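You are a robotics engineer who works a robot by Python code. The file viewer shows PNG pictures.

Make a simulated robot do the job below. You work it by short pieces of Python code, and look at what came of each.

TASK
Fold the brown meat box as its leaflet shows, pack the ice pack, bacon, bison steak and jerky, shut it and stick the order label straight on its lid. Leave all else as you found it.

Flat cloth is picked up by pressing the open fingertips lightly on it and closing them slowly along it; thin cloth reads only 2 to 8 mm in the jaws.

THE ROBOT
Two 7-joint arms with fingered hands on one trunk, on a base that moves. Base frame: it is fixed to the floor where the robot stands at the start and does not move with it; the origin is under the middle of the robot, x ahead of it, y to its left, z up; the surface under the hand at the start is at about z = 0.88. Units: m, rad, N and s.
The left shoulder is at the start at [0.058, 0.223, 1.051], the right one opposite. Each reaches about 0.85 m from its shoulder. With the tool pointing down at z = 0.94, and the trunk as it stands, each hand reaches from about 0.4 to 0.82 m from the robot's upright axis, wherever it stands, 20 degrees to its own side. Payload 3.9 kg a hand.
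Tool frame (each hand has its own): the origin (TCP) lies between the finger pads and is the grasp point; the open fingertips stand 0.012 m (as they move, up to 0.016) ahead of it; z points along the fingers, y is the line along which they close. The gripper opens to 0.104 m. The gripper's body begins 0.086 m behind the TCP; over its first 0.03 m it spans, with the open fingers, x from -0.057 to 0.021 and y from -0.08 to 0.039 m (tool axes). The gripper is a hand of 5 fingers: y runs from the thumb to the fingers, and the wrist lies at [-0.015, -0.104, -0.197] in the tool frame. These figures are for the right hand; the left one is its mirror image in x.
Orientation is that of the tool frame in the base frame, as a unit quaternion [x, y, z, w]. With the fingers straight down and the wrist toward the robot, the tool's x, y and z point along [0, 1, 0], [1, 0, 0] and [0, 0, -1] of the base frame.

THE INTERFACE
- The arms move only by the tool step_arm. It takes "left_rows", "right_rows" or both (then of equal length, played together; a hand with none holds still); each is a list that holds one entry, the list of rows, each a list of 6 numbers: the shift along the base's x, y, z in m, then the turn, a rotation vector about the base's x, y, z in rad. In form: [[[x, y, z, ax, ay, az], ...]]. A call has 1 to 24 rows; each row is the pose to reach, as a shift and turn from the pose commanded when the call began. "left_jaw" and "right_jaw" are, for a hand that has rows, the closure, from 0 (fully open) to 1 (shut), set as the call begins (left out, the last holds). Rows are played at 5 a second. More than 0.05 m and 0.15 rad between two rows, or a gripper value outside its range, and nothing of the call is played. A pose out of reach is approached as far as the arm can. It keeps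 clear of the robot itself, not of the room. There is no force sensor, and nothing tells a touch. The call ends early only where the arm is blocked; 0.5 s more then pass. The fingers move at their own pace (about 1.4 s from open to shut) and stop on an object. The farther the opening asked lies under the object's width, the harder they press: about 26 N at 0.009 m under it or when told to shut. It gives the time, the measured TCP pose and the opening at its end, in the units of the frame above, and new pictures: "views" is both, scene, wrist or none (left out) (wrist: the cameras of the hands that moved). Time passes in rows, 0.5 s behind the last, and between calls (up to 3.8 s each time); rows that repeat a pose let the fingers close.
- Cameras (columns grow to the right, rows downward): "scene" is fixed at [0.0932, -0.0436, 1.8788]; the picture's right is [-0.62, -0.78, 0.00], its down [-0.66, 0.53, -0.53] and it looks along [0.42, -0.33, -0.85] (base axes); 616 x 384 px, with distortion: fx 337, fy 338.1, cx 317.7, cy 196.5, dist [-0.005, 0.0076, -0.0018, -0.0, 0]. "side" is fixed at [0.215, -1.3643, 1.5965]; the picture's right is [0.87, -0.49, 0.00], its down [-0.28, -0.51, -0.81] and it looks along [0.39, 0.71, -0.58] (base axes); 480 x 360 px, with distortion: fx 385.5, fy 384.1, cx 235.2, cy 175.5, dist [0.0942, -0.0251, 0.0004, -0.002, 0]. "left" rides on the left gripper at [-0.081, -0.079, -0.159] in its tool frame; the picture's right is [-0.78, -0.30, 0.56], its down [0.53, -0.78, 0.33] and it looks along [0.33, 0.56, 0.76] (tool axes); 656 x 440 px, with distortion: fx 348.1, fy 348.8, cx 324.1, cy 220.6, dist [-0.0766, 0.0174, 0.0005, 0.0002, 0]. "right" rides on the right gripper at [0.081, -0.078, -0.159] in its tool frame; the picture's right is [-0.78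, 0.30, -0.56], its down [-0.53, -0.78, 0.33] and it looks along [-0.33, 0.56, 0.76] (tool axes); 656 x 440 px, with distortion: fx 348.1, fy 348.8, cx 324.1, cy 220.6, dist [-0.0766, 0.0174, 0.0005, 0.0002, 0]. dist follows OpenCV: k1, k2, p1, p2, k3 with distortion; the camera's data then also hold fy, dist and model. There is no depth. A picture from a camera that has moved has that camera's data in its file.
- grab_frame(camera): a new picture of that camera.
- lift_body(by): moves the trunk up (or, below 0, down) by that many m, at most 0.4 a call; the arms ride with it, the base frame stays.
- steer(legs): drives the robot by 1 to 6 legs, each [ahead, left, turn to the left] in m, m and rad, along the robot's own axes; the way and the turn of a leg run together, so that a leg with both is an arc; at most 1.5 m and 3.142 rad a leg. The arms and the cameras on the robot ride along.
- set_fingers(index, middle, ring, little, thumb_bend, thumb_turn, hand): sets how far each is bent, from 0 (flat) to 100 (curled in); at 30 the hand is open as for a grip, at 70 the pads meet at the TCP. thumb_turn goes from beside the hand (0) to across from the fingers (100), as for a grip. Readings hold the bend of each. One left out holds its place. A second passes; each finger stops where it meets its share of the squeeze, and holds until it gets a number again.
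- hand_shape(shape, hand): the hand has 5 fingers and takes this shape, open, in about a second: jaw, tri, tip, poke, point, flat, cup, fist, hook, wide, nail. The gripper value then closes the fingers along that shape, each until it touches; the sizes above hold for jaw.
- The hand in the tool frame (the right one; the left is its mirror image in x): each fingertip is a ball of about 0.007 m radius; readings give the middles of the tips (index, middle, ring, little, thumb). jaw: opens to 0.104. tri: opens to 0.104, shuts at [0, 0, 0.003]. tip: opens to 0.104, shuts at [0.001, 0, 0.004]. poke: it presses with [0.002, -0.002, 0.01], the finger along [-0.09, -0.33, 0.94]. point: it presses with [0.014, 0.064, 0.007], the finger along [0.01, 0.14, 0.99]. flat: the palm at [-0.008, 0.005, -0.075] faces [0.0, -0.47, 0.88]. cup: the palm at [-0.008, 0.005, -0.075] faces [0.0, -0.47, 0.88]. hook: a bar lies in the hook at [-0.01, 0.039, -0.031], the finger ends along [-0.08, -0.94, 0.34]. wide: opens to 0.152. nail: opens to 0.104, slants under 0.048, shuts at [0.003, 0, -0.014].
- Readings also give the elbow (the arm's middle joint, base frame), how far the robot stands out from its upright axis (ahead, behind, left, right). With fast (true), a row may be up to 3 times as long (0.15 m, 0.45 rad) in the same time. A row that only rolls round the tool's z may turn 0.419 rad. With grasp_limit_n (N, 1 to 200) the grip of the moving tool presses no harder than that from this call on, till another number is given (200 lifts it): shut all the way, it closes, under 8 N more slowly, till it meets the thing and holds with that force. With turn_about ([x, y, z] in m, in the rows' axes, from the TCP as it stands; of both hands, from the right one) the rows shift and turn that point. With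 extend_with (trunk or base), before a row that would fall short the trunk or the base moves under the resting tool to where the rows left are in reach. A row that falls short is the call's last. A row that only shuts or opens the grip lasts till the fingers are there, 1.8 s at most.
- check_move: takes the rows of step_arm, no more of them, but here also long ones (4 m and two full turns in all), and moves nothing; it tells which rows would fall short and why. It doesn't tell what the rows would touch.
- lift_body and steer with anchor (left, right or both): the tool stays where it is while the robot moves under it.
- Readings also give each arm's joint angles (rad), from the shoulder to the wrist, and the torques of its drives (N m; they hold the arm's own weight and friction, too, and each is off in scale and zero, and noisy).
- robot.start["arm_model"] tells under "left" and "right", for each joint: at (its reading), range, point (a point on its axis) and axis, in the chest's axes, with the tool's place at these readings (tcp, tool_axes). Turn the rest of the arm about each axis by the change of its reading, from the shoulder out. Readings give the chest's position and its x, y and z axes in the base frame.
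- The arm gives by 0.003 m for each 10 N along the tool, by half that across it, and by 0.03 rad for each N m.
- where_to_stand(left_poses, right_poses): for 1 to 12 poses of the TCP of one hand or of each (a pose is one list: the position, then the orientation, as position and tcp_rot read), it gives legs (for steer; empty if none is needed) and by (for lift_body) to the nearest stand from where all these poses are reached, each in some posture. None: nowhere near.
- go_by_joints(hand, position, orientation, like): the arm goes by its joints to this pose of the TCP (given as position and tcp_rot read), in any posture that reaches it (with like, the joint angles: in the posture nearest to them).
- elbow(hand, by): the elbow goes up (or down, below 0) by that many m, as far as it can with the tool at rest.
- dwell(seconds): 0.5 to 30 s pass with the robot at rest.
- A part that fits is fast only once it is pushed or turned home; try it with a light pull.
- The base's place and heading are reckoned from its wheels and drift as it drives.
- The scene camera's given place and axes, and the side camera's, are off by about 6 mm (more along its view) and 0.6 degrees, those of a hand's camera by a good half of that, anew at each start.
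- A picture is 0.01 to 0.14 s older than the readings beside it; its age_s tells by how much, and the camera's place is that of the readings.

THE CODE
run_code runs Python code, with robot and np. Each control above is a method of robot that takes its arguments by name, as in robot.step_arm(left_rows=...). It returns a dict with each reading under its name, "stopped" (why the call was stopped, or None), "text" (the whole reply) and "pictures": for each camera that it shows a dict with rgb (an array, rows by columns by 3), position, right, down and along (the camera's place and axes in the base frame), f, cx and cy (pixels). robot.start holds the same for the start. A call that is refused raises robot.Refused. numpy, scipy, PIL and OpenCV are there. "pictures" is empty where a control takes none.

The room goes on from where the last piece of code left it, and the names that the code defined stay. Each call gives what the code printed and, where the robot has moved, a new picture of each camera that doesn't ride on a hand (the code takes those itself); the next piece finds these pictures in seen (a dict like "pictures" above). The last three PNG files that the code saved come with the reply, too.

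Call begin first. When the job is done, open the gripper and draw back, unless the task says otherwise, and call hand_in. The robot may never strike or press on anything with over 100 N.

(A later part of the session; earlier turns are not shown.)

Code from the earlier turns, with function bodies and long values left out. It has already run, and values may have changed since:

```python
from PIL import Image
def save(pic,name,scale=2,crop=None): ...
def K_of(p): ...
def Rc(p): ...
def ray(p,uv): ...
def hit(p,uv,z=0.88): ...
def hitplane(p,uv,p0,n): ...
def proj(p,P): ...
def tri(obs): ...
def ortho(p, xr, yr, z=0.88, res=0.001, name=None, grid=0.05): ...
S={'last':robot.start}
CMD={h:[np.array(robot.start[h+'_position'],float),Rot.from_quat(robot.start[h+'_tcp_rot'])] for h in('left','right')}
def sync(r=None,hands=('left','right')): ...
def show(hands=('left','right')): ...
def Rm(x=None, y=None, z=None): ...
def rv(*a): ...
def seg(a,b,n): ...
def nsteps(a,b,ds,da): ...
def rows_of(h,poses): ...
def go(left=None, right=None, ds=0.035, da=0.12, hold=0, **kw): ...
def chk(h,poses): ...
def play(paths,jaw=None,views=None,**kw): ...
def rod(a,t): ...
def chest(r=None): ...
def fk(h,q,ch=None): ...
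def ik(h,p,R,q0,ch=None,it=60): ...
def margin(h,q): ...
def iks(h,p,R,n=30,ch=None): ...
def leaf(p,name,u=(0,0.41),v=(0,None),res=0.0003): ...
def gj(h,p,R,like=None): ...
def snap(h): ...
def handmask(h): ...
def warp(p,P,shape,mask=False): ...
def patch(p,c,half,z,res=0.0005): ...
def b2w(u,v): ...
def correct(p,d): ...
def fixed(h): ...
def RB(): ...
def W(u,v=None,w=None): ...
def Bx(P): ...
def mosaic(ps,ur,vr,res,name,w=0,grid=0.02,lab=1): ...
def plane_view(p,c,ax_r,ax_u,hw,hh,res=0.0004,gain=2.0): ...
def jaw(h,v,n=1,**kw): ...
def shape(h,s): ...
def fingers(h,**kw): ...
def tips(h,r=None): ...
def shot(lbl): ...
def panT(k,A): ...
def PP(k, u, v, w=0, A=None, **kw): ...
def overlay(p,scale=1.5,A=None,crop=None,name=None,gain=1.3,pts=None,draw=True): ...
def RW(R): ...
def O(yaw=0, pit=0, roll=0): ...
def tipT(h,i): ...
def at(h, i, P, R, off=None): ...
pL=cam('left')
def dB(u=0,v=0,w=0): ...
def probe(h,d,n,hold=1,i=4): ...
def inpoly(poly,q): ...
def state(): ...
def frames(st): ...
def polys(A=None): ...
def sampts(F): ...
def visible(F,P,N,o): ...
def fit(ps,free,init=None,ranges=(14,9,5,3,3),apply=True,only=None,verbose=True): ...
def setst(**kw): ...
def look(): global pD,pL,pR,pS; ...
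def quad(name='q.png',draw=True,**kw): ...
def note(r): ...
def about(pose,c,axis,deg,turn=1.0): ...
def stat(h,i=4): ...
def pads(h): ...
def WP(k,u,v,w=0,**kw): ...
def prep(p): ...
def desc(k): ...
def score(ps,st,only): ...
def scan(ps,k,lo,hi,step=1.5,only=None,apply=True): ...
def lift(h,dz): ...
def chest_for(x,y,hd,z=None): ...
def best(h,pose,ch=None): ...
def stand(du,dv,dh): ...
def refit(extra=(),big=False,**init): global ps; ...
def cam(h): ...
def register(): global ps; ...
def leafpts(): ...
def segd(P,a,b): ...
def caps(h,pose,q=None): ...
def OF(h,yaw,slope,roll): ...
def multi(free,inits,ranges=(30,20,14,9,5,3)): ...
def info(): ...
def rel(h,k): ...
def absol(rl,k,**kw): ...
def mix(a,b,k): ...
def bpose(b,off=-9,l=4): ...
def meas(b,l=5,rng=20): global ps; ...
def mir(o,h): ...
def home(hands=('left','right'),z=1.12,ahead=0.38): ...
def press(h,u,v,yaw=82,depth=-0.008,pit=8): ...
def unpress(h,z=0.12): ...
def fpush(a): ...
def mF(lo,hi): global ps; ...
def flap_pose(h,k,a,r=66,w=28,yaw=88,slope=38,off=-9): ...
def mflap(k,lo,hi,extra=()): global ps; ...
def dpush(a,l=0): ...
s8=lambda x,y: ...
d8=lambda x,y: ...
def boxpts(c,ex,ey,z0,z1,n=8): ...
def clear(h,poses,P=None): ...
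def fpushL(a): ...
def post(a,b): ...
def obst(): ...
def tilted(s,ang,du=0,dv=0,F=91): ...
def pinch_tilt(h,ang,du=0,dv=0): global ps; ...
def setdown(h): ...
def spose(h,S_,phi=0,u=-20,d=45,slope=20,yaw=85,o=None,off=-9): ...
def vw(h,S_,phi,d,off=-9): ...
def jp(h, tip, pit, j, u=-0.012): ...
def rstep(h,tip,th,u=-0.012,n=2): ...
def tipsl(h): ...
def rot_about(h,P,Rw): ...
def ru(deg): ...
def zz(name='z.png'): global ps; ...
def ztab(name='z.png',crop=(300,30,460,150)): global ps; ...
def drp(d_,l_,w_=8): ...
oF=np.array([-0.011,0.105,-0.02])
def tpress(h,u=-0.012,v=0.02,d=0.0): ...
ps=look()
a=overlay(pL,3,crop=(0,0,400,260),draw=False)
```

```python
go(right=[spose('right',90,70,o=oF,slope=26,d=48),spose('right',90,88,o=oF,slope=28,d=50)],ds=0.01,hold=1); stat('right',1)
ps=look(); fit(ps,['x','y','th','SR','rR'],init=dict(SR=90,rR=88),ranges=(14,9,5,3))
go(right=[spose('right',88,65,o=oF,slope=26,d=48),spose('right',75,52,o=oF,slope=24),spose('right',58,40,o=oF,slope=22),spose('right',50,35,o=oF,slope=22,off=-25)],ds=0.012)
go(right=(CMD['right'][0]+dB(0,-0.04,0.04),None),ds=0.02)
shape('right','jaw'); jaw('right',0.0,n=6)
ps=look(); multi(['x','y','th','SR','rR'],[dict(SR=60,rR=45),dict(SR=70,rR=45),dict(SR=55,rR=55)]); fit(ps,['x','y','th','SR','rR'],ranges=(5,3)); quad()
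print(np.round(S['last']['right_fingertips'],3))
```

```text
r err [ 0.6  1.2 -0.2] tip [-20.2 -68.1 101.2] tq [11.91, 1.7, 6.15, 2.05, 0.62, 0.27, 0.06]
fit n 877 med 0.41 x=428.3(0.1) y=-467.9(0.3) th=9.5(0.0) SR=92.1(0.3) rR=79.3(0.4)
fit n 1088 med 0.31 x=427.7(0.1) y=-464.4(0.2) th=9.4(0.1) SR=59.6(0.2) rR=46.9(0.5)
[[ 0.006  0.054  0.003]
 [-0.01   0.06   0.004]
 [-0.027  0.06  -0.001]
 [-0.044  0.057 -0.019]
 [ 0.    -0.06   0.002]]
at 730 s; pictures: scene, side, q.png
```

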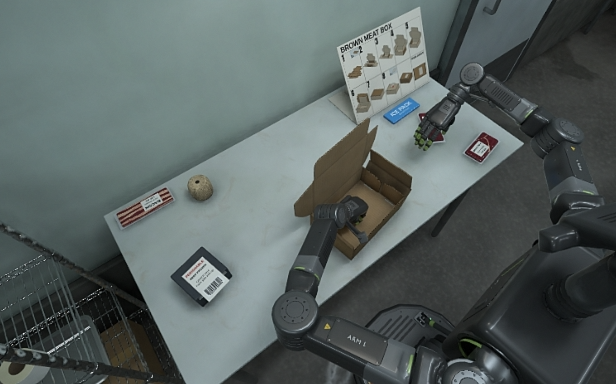

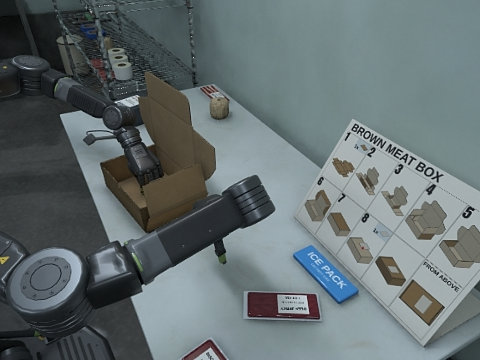

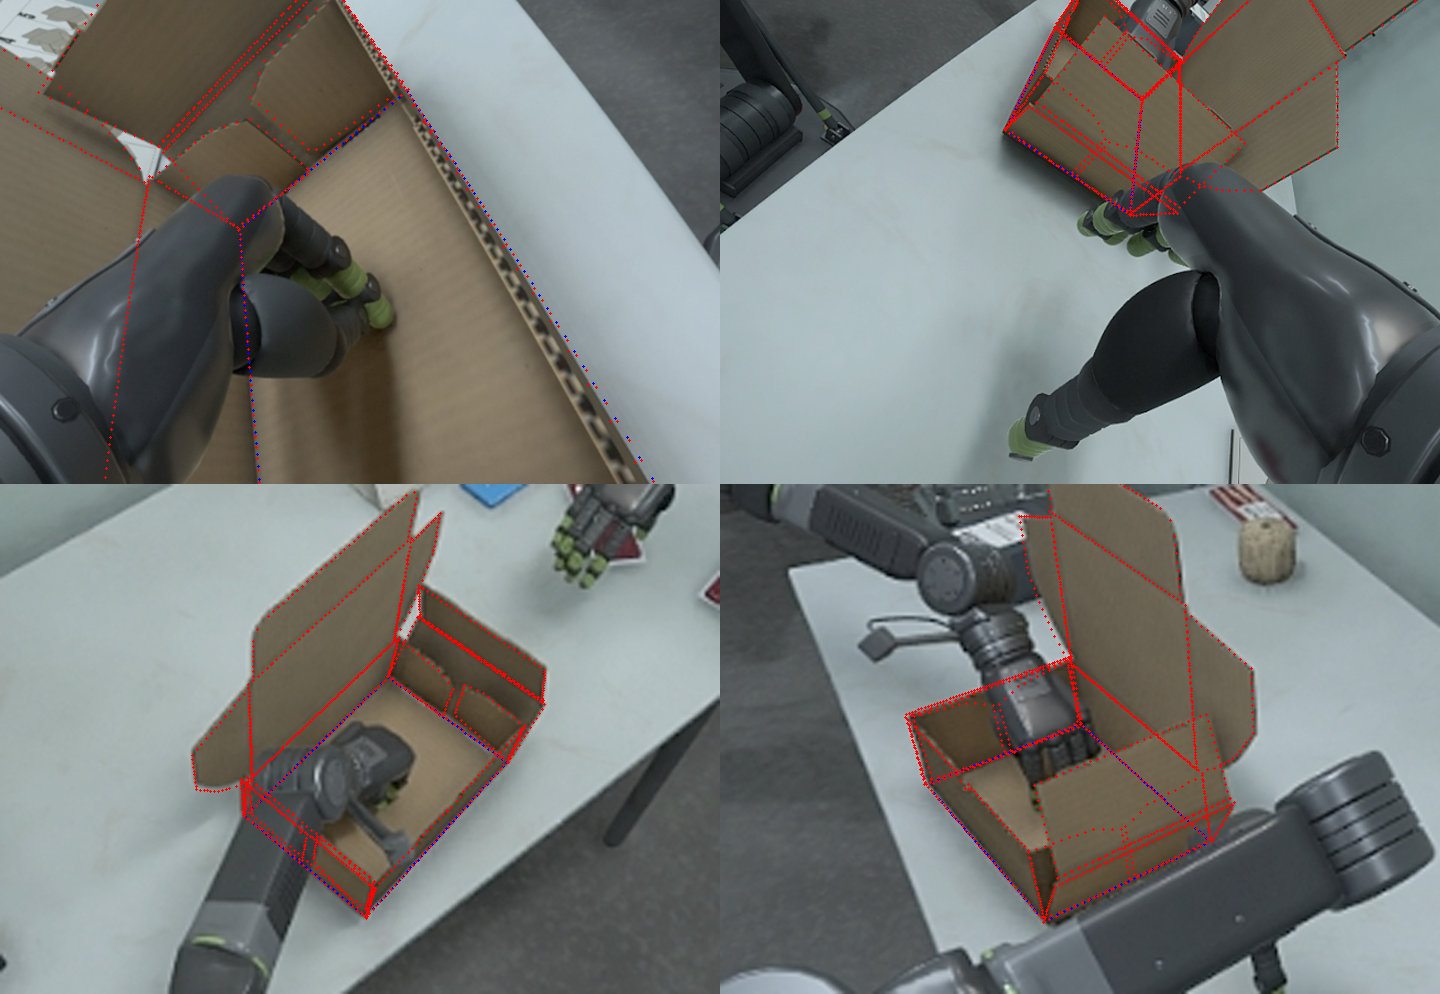

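```python
h='right'
path=[jp(h,vw(h,60,47,52,-22),20,0)]+[jp(h,vw(h,a,b,52),20,0) for a,b in[(60,47),(75,55),(88,65),(90,75),(90,90)]]
go(right=path[0],ds=0.02); go(right=path[1:],ds=0.01,hold=1); stat(h,1)
setst(SR=90,rR=90,IR=0); ps=look(); fit(ps,['x','y','th','SR','rR'],ranges=(14,9,5,3)); quad('q1.png')
for th in[(168,53),(156,54),(146,55),(137,55)]: rstep(h,(68,94),th)
for phi,th in[(105,(136.5,52)),(120,(136,48)),(135,(135.5,45))]: rstep(h,vw(h,90,phi,52),th)
setst(SR=90,rR=90,IR=45); ps=look(); fit(ps,['x','y','th','SR','IR','F'],ranges=(14,9,5,3)); quad(); stat(h,1)
```

```text
r err [0.4 3.  0.5] tip [ -0.4 -64.4  94.8] tq [13.65, 3.39, 5.9, 2.65, 0.72, 0.11, 0.07]
fit n 888 med 0.32 x=428.5(0.1) y=-468.6(0.3) th=9.5(0.0) SR=89.3(0.3) rR=89.2(0.4)
j 0.11 pit 22 mid [  0.5 -65.8  94.1] thumb [ -11.7 -167.4   54.2] op 0.0928 None
j 0.21 pit 24 mid [  0.2 -69.   95.7] thumb [ -12.  -152.3   58.1] op 0.0818 None
j 0.31 pit 27 mid [  0.8 -68.8  96.8] thumb [ -11.6 -142.8   60.2] op 0.0698 None
j 0.38 pit 29 mid [ -0.4 -68.6  96.9] thumb [ -11.9 -138.7   57.6] op 0.0672 None
j 0.43 pit 22 mid [  1.  -72.4  83.6] thumb [ -10.4 -134.1   57.8] op 0.0518 None
j 0.49 pit 16 mid [  1.5 -70.1  69.6] thumb [ -11.  -135.1   52.1] op 0.0526 None
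j 0.57 pit 9 mid [  0.5 -76.4  58.4] thumb [ -11.3 -134.9   50.2] op 0.0446 None
fit n 842 med 0.40 x=429.3(0.1) y=-469.6(0.3) th=9.1(0.0) SR=88.5(0.2) IR=41.5(0.4) F=87.2(0.1)
r err [1.  0.9 0. ] tip [  0.4 -75.2  58.4] tq [12.9, 1.46, 5.14, 2.27, 0.45, 0.25, 0.04]
at 742 s; pictures: scene, side, q1.png, q.png
```

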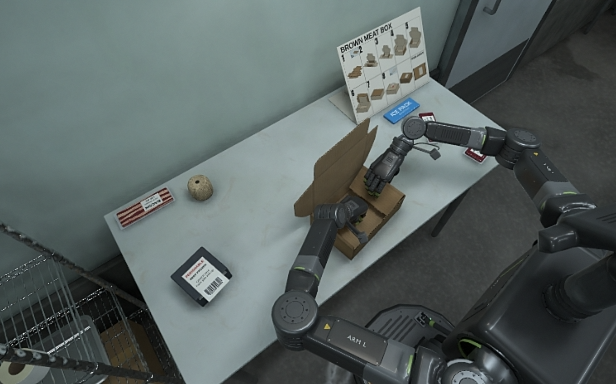

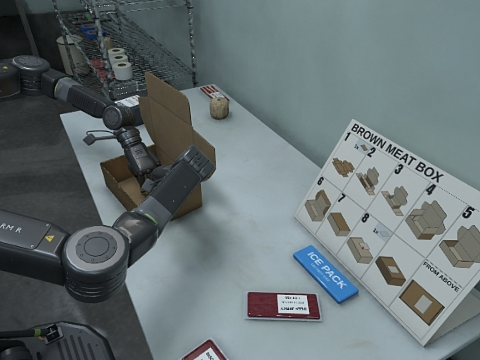

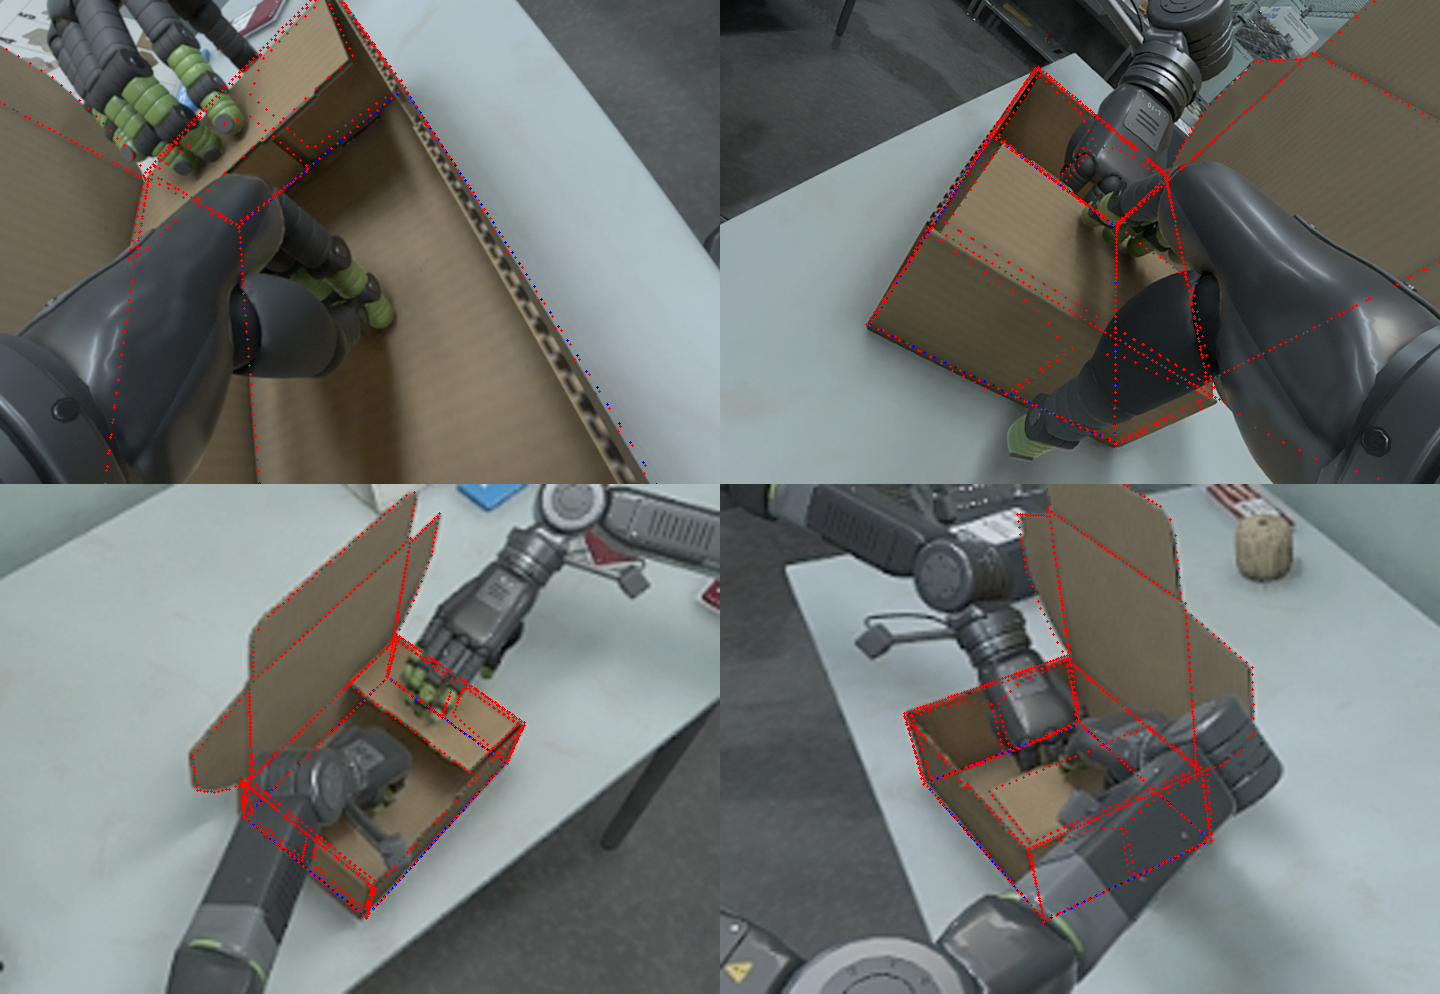

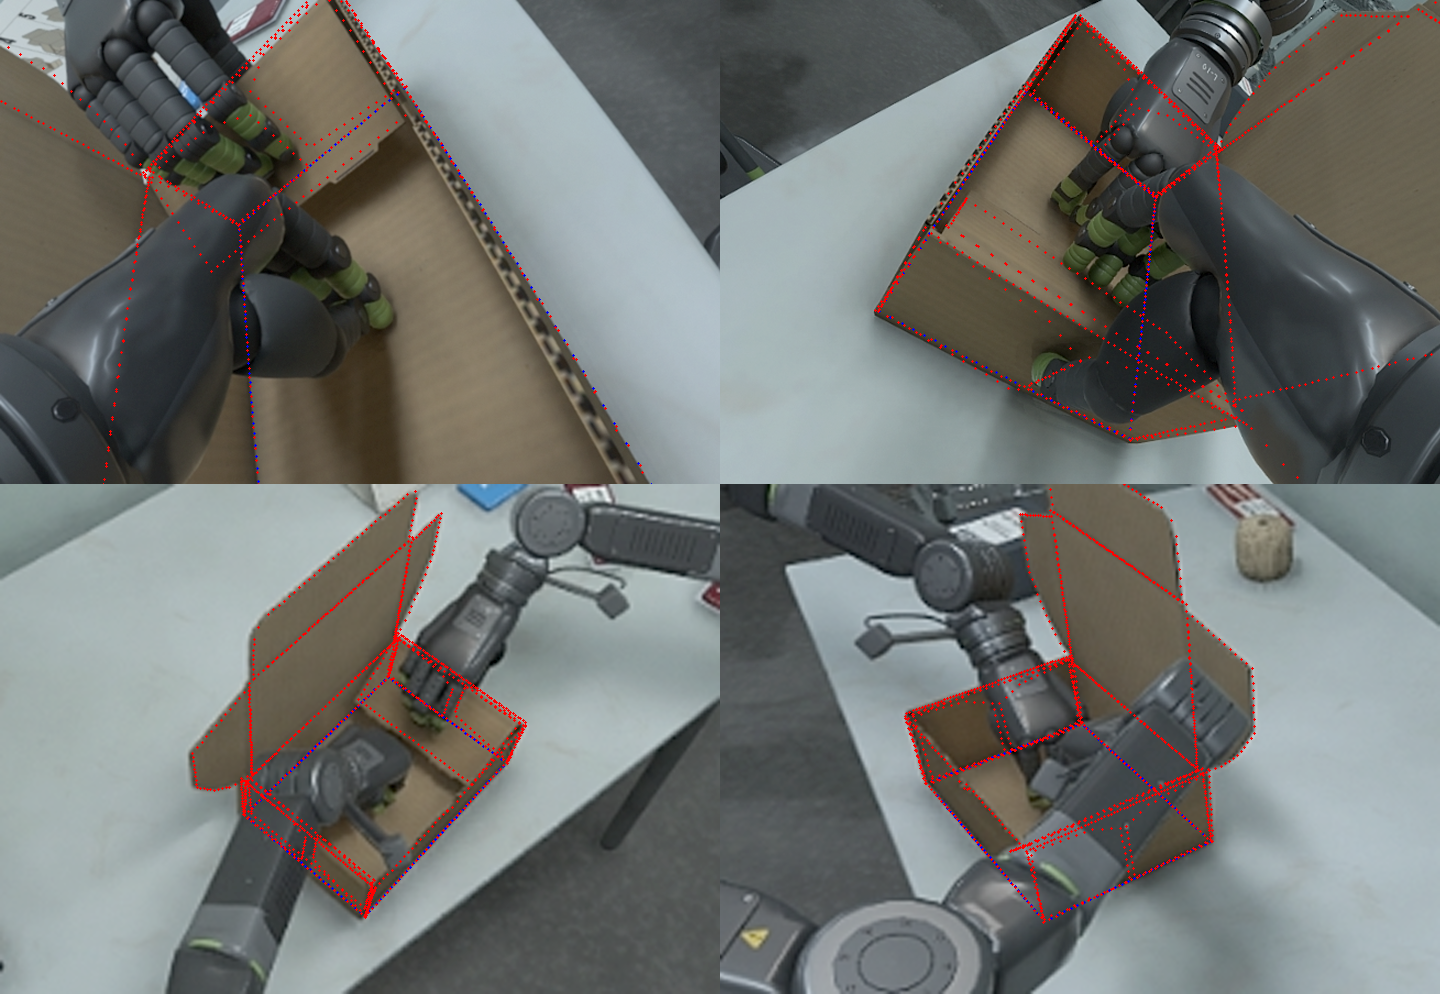

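```python
def ztabR(name='z.png'):
    global ps
    ps=look(); a=overlay(pL,7,crop=(230,60,400,190),draw=False); a=np.clip(a.astype(float)*1.8,0,255).astype(np.uint8); Image.fromarray(a).save(name)
for tip,th in[((82,45),(134,38)),((88,38),(133.5,34)),((95,35),(133,34))]: rstep(h,tip,th)
stat(h,1)
play({h:[[CMD[h][0]+dB(0,-0.001,0.002),CMD[h][1]]]*3},jaw={h:1.0}); stat(h,1); tipsl(h)
ztabR('z0.png')
for k in range(3):
    p,R=rot_about(h,tips(h)[4],ru(4))
    go(right=(p+dB(0,-0.001,0),R),da=0.02,hold=1); stat(h,1); tipsl(h)
ztabR()
```

```text
j 0.64 pit 8 mid [  0.3 -80.7  49.2] thumb [ -10.4 -134.1   43.4] op 0.0389 None
j 0.71 pit 5 mid [ -0.2 -92.   44.7] thumb [ -10.7 -133.1   41.4] op 0.0316 None
j 0.78 pit 2 mid [  0.7 -98.6  40. ] thumb [  -9.8 -133.4   40.2] op 0.024 None
r err [ 2.4 -1.6  1.8] tip [  0.7 -98.6  40. ] tq [10.57, -1.04, 4.54, 3.21, 1.13, 0.61, -0.02]
r err [ 2.2 -1.1 -0.5] tip [  1.1 -99.3  40.1] tq [12.72, -1.06, 6.39, 3.07, 1.25, 0.81, 0.03]
idx [-15.8 -99.3  39.9] mid [  1.1 -99.3  40.1] ring [  16.4 -100.    43.4] thumb [  -9.8 -132.9   40.6] op 0.0211
r err [ 2.2 -2.1 -1.1] tip [   1.2 -101.4   41.8] tq [13.32, -0.85, 6.88, 3.51, 1.72, 0.87, 0.13]
idx [ -15.1 -102.9   41.2] mid [   1.2 -101.4   41.8] ring [  16.5 -102.3   45.1] thumb [  -9.8 -134.    40.1] op 0.02
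r err [ 0.9 -2.3 -2.5] tip [  -0.2 -102.8   42.8] tq [14.45, -1.2, 7.72, 3.68, 1.87, 0.94, 0.03]
idx [ -16.5 -104.3   42.1] mid [  -0.2 -102.8   42.8] ring [  15.1 -104.    45.9] thumb [ -11.1 -134.8   38.6] op 0.019
r err [ 1.5 -0.6 -2.7] tip [   1.2 -103.9   44.2] tq [14.75, 0.16, 8.07, 3.73, 2.16, 0.63, 0.13]
idx [ -15.8 -104.    44.1] mid [   1.2 -103.9   44.2] ring [  18.1 -103.4   47.5] thumb [ -11.1 -132.9   38.6] op 0.0184
at 750 s; pictures: scene, side, z0.png, z.png
```

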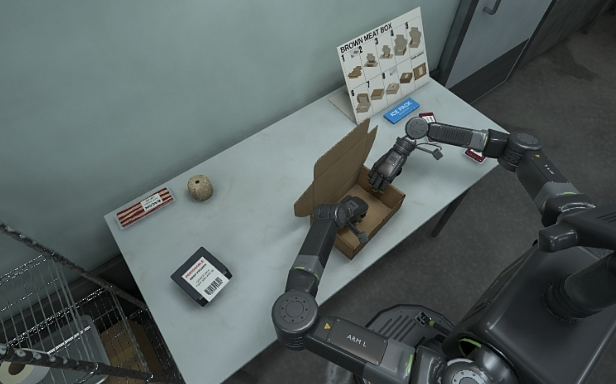

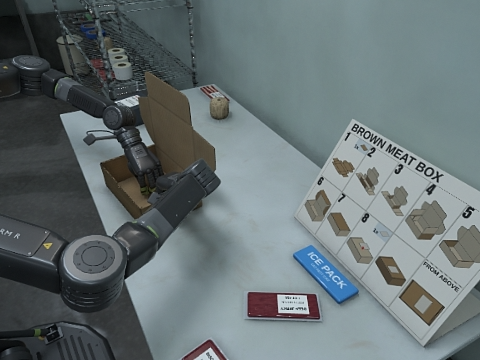

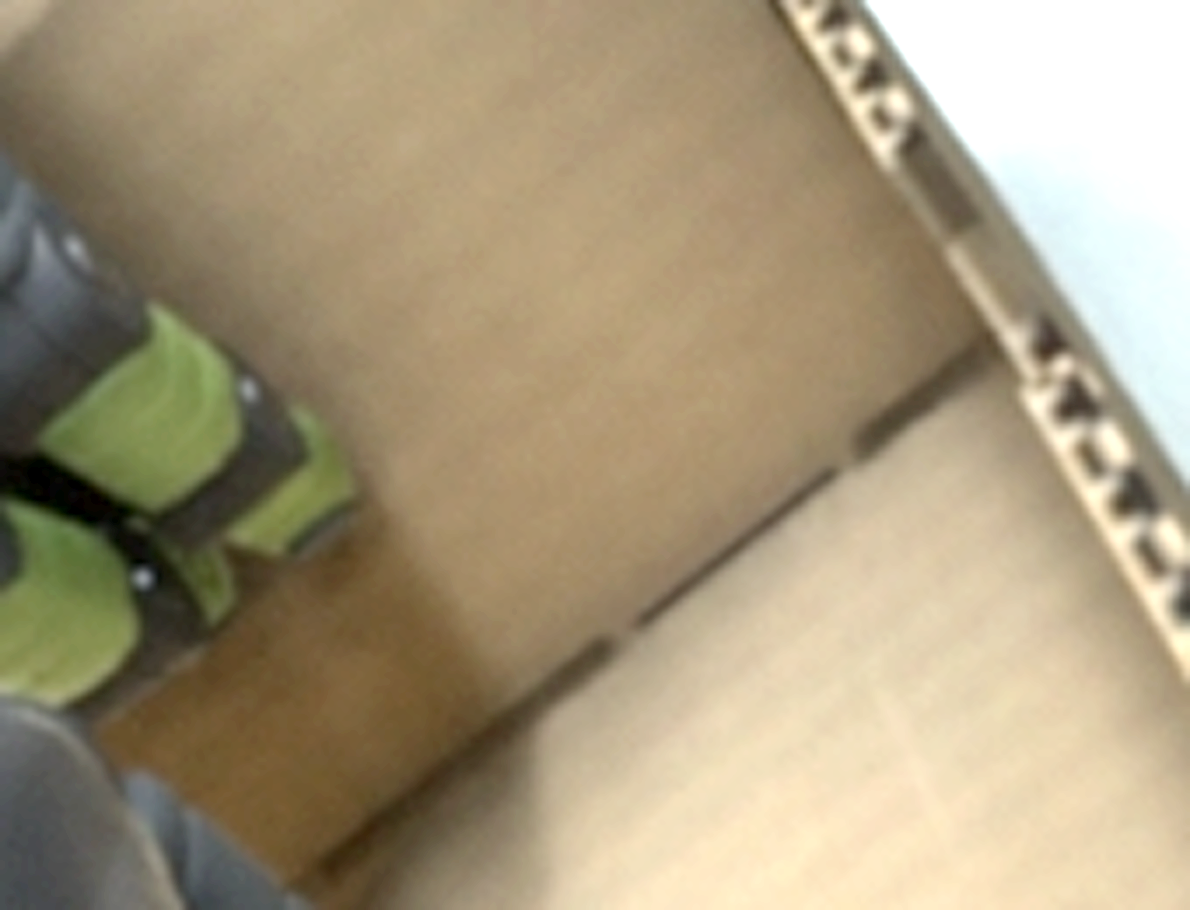

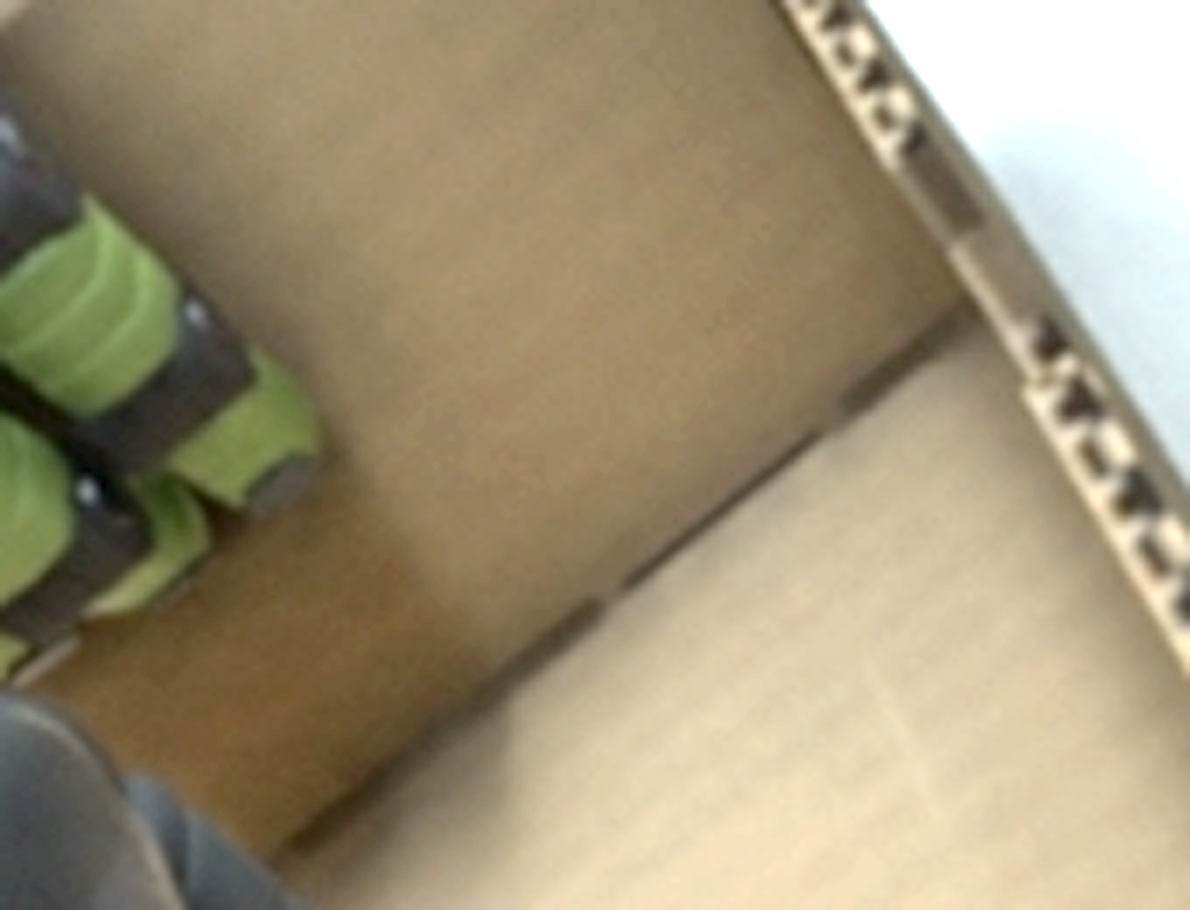

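```python
for k in range(3):
    p,R=rot_about(h,tips(h)[4],ru(3))
    go(right=(p+dB(0,-0.0018,0),R),da=0.02,hold=1); stat(h,1); tipsl(h)
    t=Bx(tips(h))*1000
    if t[1,1]-t[4,1]<20.5: break
ztabR()
```

```text
r err [ 1.  -0.4 -3.3] tip [  -0.3 -107.    46.5] tq [14.35, 1.06, 8.0, 3.55, 2.09, 0.22, 0.16]
idx [ -17.  -107.5   45.2] mid [  -0.3 -107.    46.5] ring [  17.5 -105.5   48.6] thumb [ -10.9 -132.9   39.4] op 0.0181
r err [ 2.1  1.5 -4.7] tip [   0.7 -106.9   46. ] tq [17.25, 2.93, 9.98, 4.0, 2.56, 0.69, 0.17]
idx [ -16.7 -107.1   44.9] mid [   0.7 -106.9   46. ] ring [  16.9 -108.2   49.2] thumb [  -9.3 -133.2   38. ] op 0.0173
r err [ 0.9  3.6 -2.8] tip [   0.  -108.7   47.5] tq [17.05, 4.38, 9.7, 2.49, 2.15, 0.32, 0.17]
idx [ -18.2 -108.6   46.3] mid [   0.  -108.7   47.5] ring [  15.6 -108.5   52.3] thumb [ -10.9 -131.9   39.2] op 0.0126
at 753 s; pictures: scene, side, z.png
```

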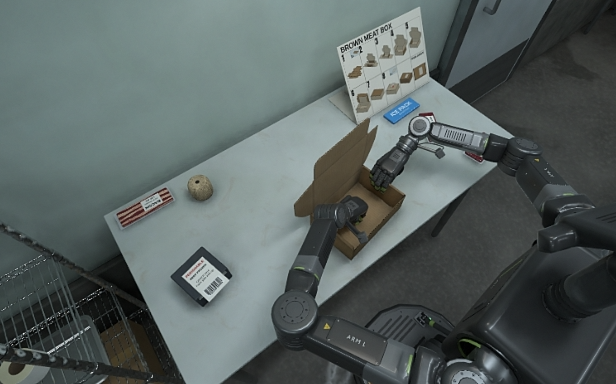

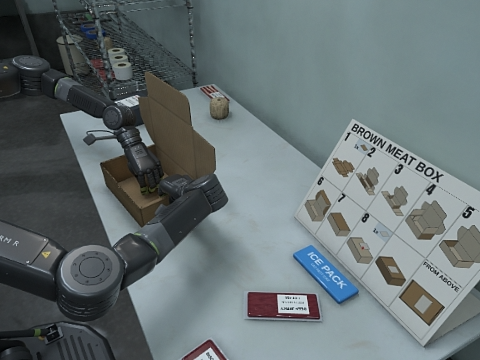

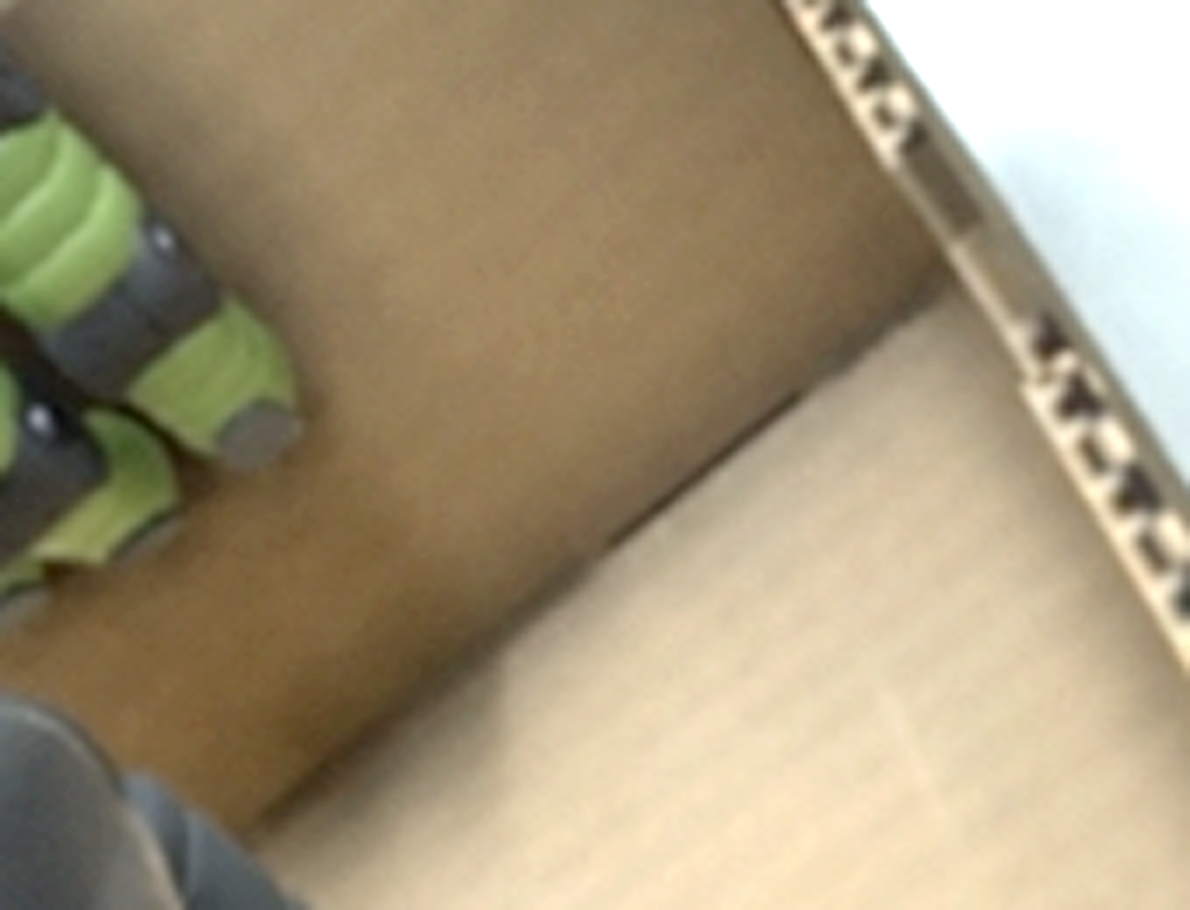

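```python
p,R=rot_about(h,tips(h)[4],ru(1.5))
go(right=(p+dB(0,-0.0005,-0.002),R),da=0.02,hold=3); stat(h,1); tipsl(h)
ztabR(); setst(SR=90,rR=90,IR=88); fit(ps,['x','y','th','SR','F'],ranges=(9,5,3)); quad()
```

```text
r err [ 1.   4.  -1.3] tip [   0.1 -109.1   47.6] tq [15.92, 5.14, 8.28, 2.26, 1.67, 0.26, 0.26]
idx [ -18.1 -109.1   46.3] mid [   0.1 -109.1   47.6] ring [  15.6 -109.    52.4] thumb [ -10.7 -132.2   38.6] op 0.0127
fit n 871 med 0.30 x=429.8(0.1) y=-468.1(0.3) th=9.4(0.0) SR=89.2(0.4) F=87.5(0.1)
at 754 s; pictures: scene, side, z.png, q.png
```

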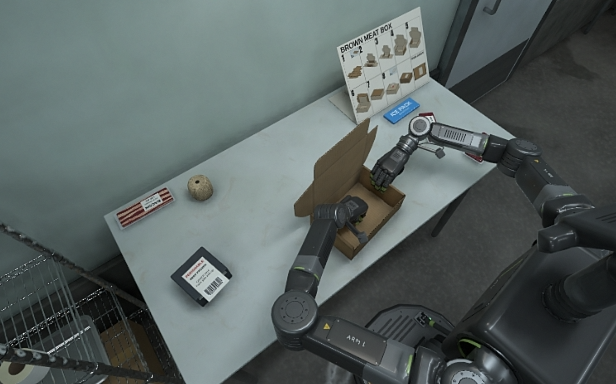

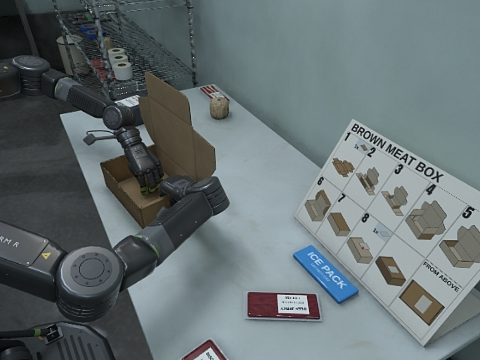

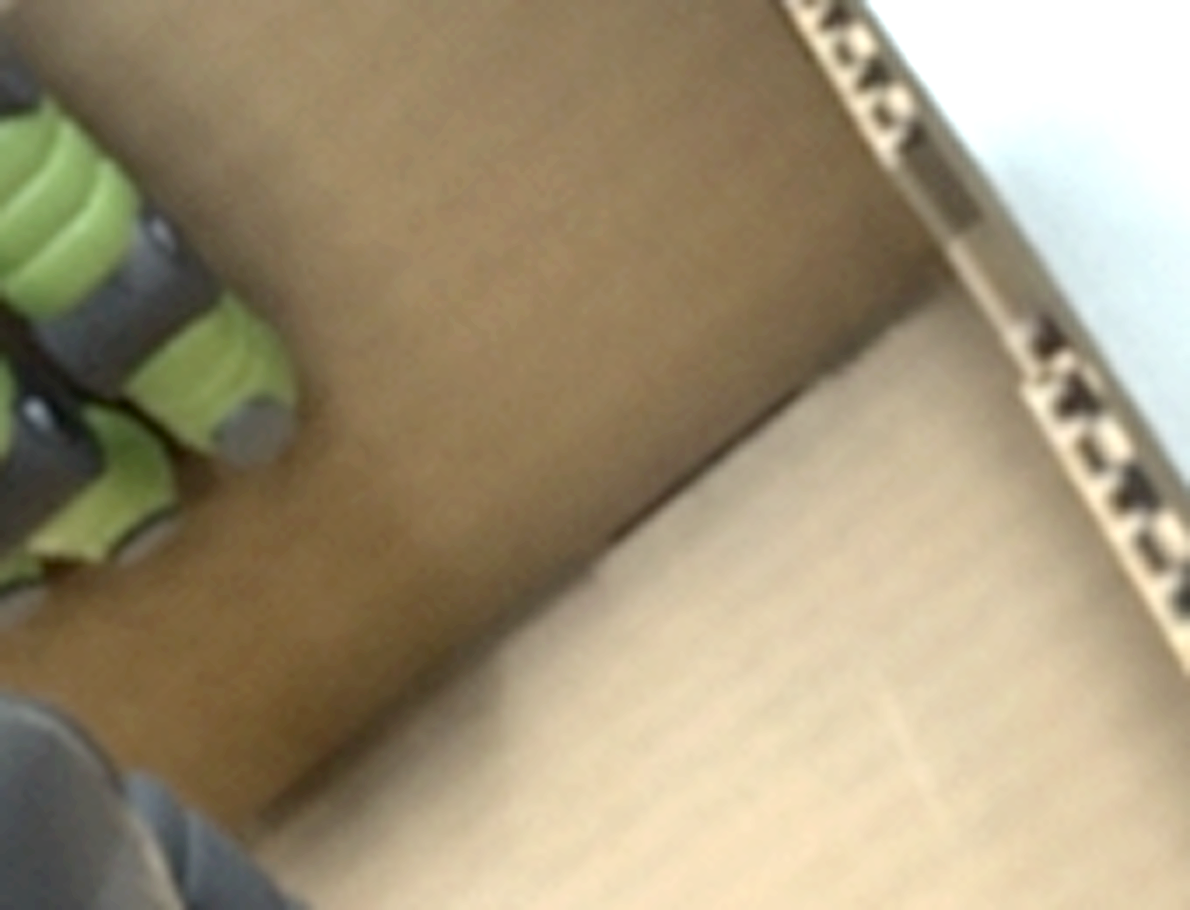

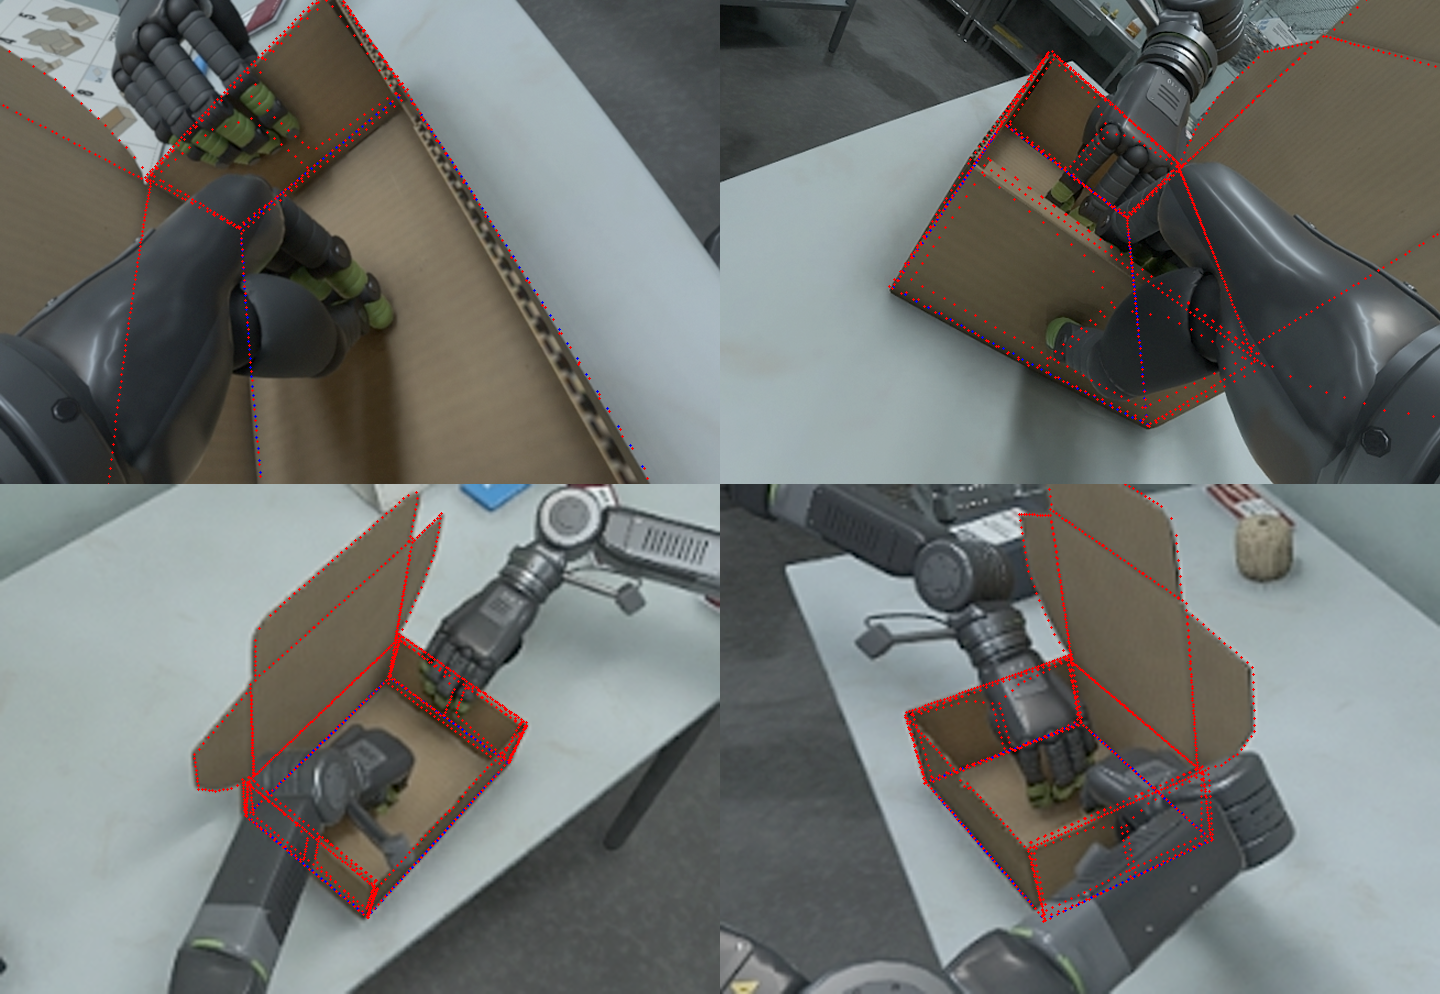

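```python
go(right=(CMD[h][0]+dB(0,0.003,0),None),ds=0.003)
jaw(h,0.76,n=3); tipsl(h); ztabR('z0.png')
go(right=jp(h,(101,38),-4,0.76),ds=0.006,da=0.06); tipsl(h)
go(right=jp(h,(101,21),-4,0.76),ds=0.004,hold=1); stat(h,1); tipsl(h)
jaw(h,1.0,n=3); stat(h,1); tipsl(h); ztabR()
```

```text
idx [ -18.  -103.7   51.3] mid [  -0.2 -103.5   51.8] ring [  16.7 -104.2   54.4] thumb [ -12.1 -139.5   36.3] op 0.026
idx [-16.6 -99.9  40. ] mid [  1.2 -99.5  40.4] ring [ 18.1 -98.9  43.1] thumb [ -10.6 -138.6   43.5] op 0.026
r err [1.8 3.1 0.2] tip [  1.5 -97.7  24.8] tq [14.25, 1.72, 6.7, 2.17, 0.51, 0.4, 0.06]
idx [-16.3 -98.1  24.4] mid [  1.5 -97.7  24.8] ring [ 18.4 -97.1  27.4] thumb [ -10.3 -136.8   27.8] op 0.026
r err [ 3.   1.5 -2.5] tip [   0.8 -112.9   22.7] tq [14.62, 0.09, 6.6, 2.93, 1.14, 0.15, 0.16]
idx [ -19.  -114.    23.5] mid [   0.8 -112.9   22.7] ring [  18.5 -113.9   26. ] thumb [ -10.1 -131.7   25.9] op 0.0054
at 762 s; pictures: scene, side, z0.png, z.png
```

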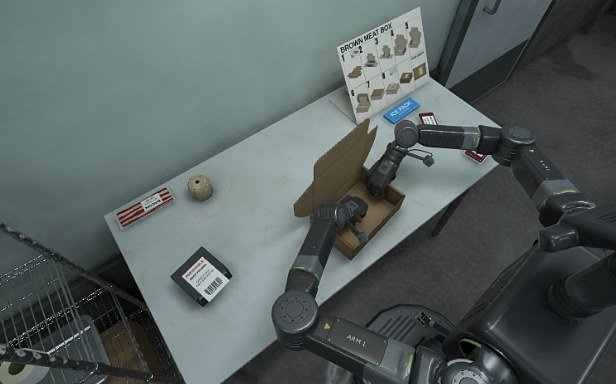

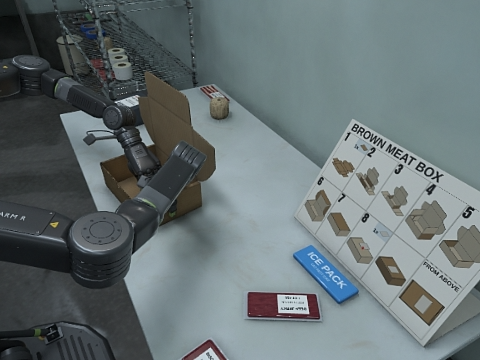

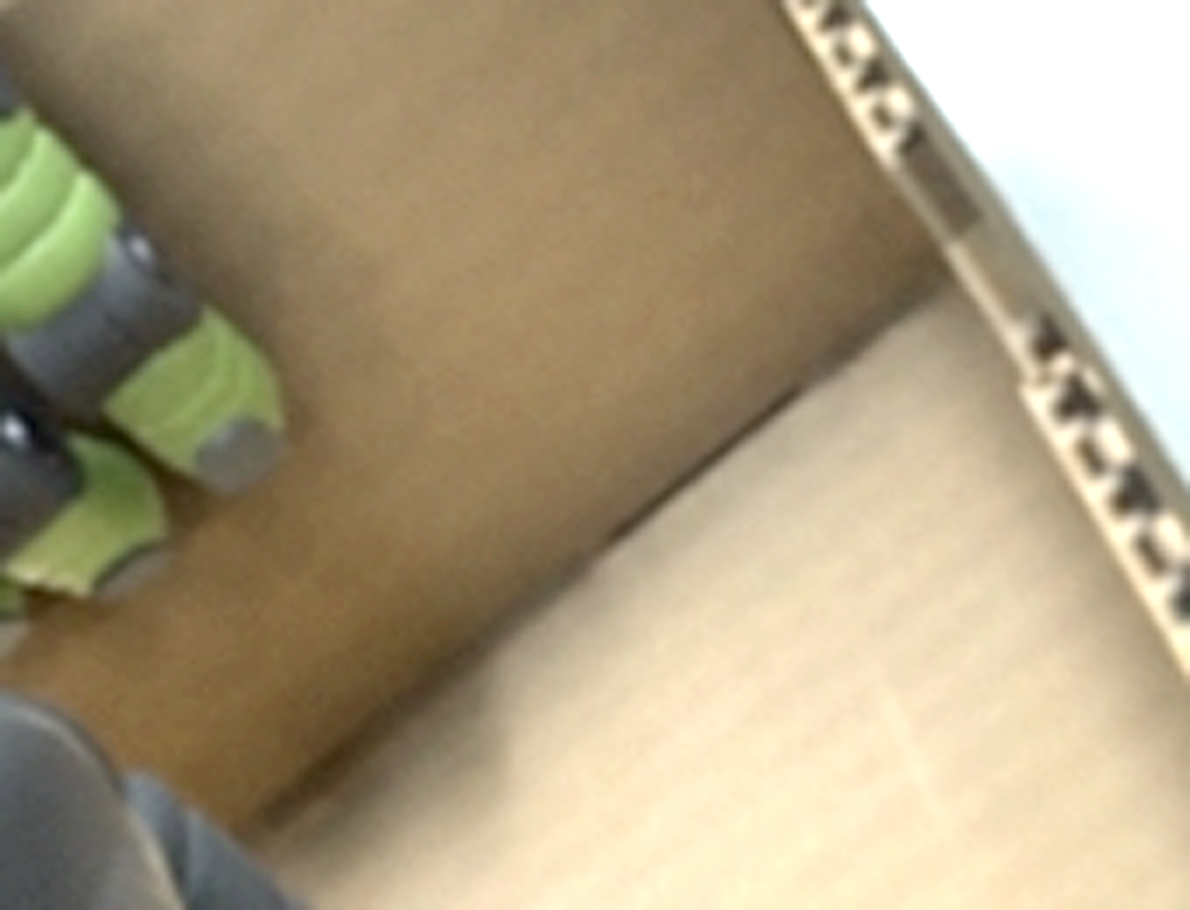

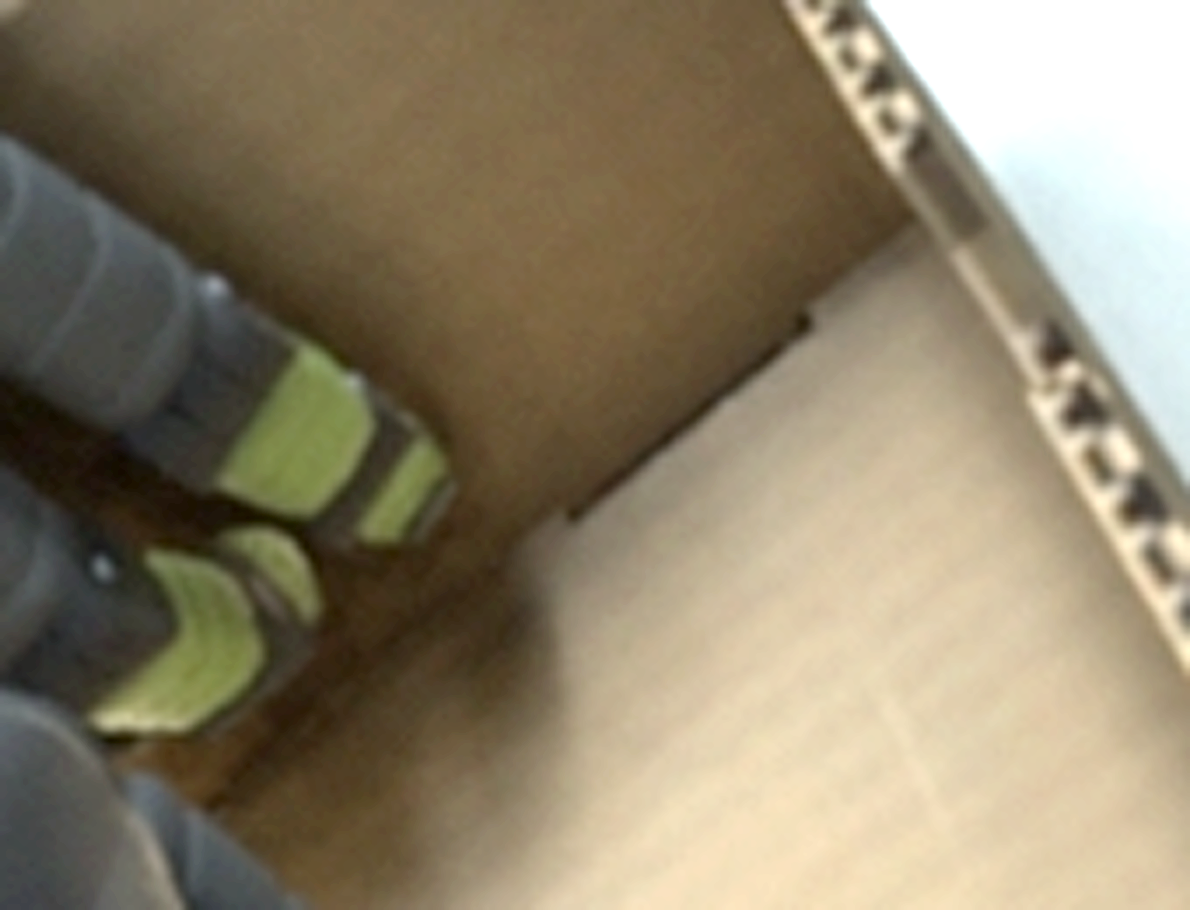

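```python
go(right=(CMD[h][0]+[0,0,-0.002],None),hold=1)
jaw(h,0.7,n=3); ztabR()
go(right=(CMD[h][0]+[0,0,0.10],None),ds=0.015)
go(left=(CMD['left'][0]+[0,0,0.024],None),ds=0.006); lift('left',0.11)
setst(SR=90,rR=90,IR=90,cFR=90,cBR=90,cFL=90,cBL=90); refit(['SL','SR','F','B','lid','DR','DL','T']); quad(draw=False)
```

```text
fit n 867 med 0.34 x=429.4(0.1) y=-468.6(0.2) th=9.2(0.1) SL=85.4(0.4) SR=88.9(0.2) F=88.4(0.1) B=91.7(0.5) lid=-2.1(0.8) DR=-11.1(0.6) DL=-0.6(1.5) T=1.6(0.9)
at 768 s; pictures: scene, side, z.png, q.png
```

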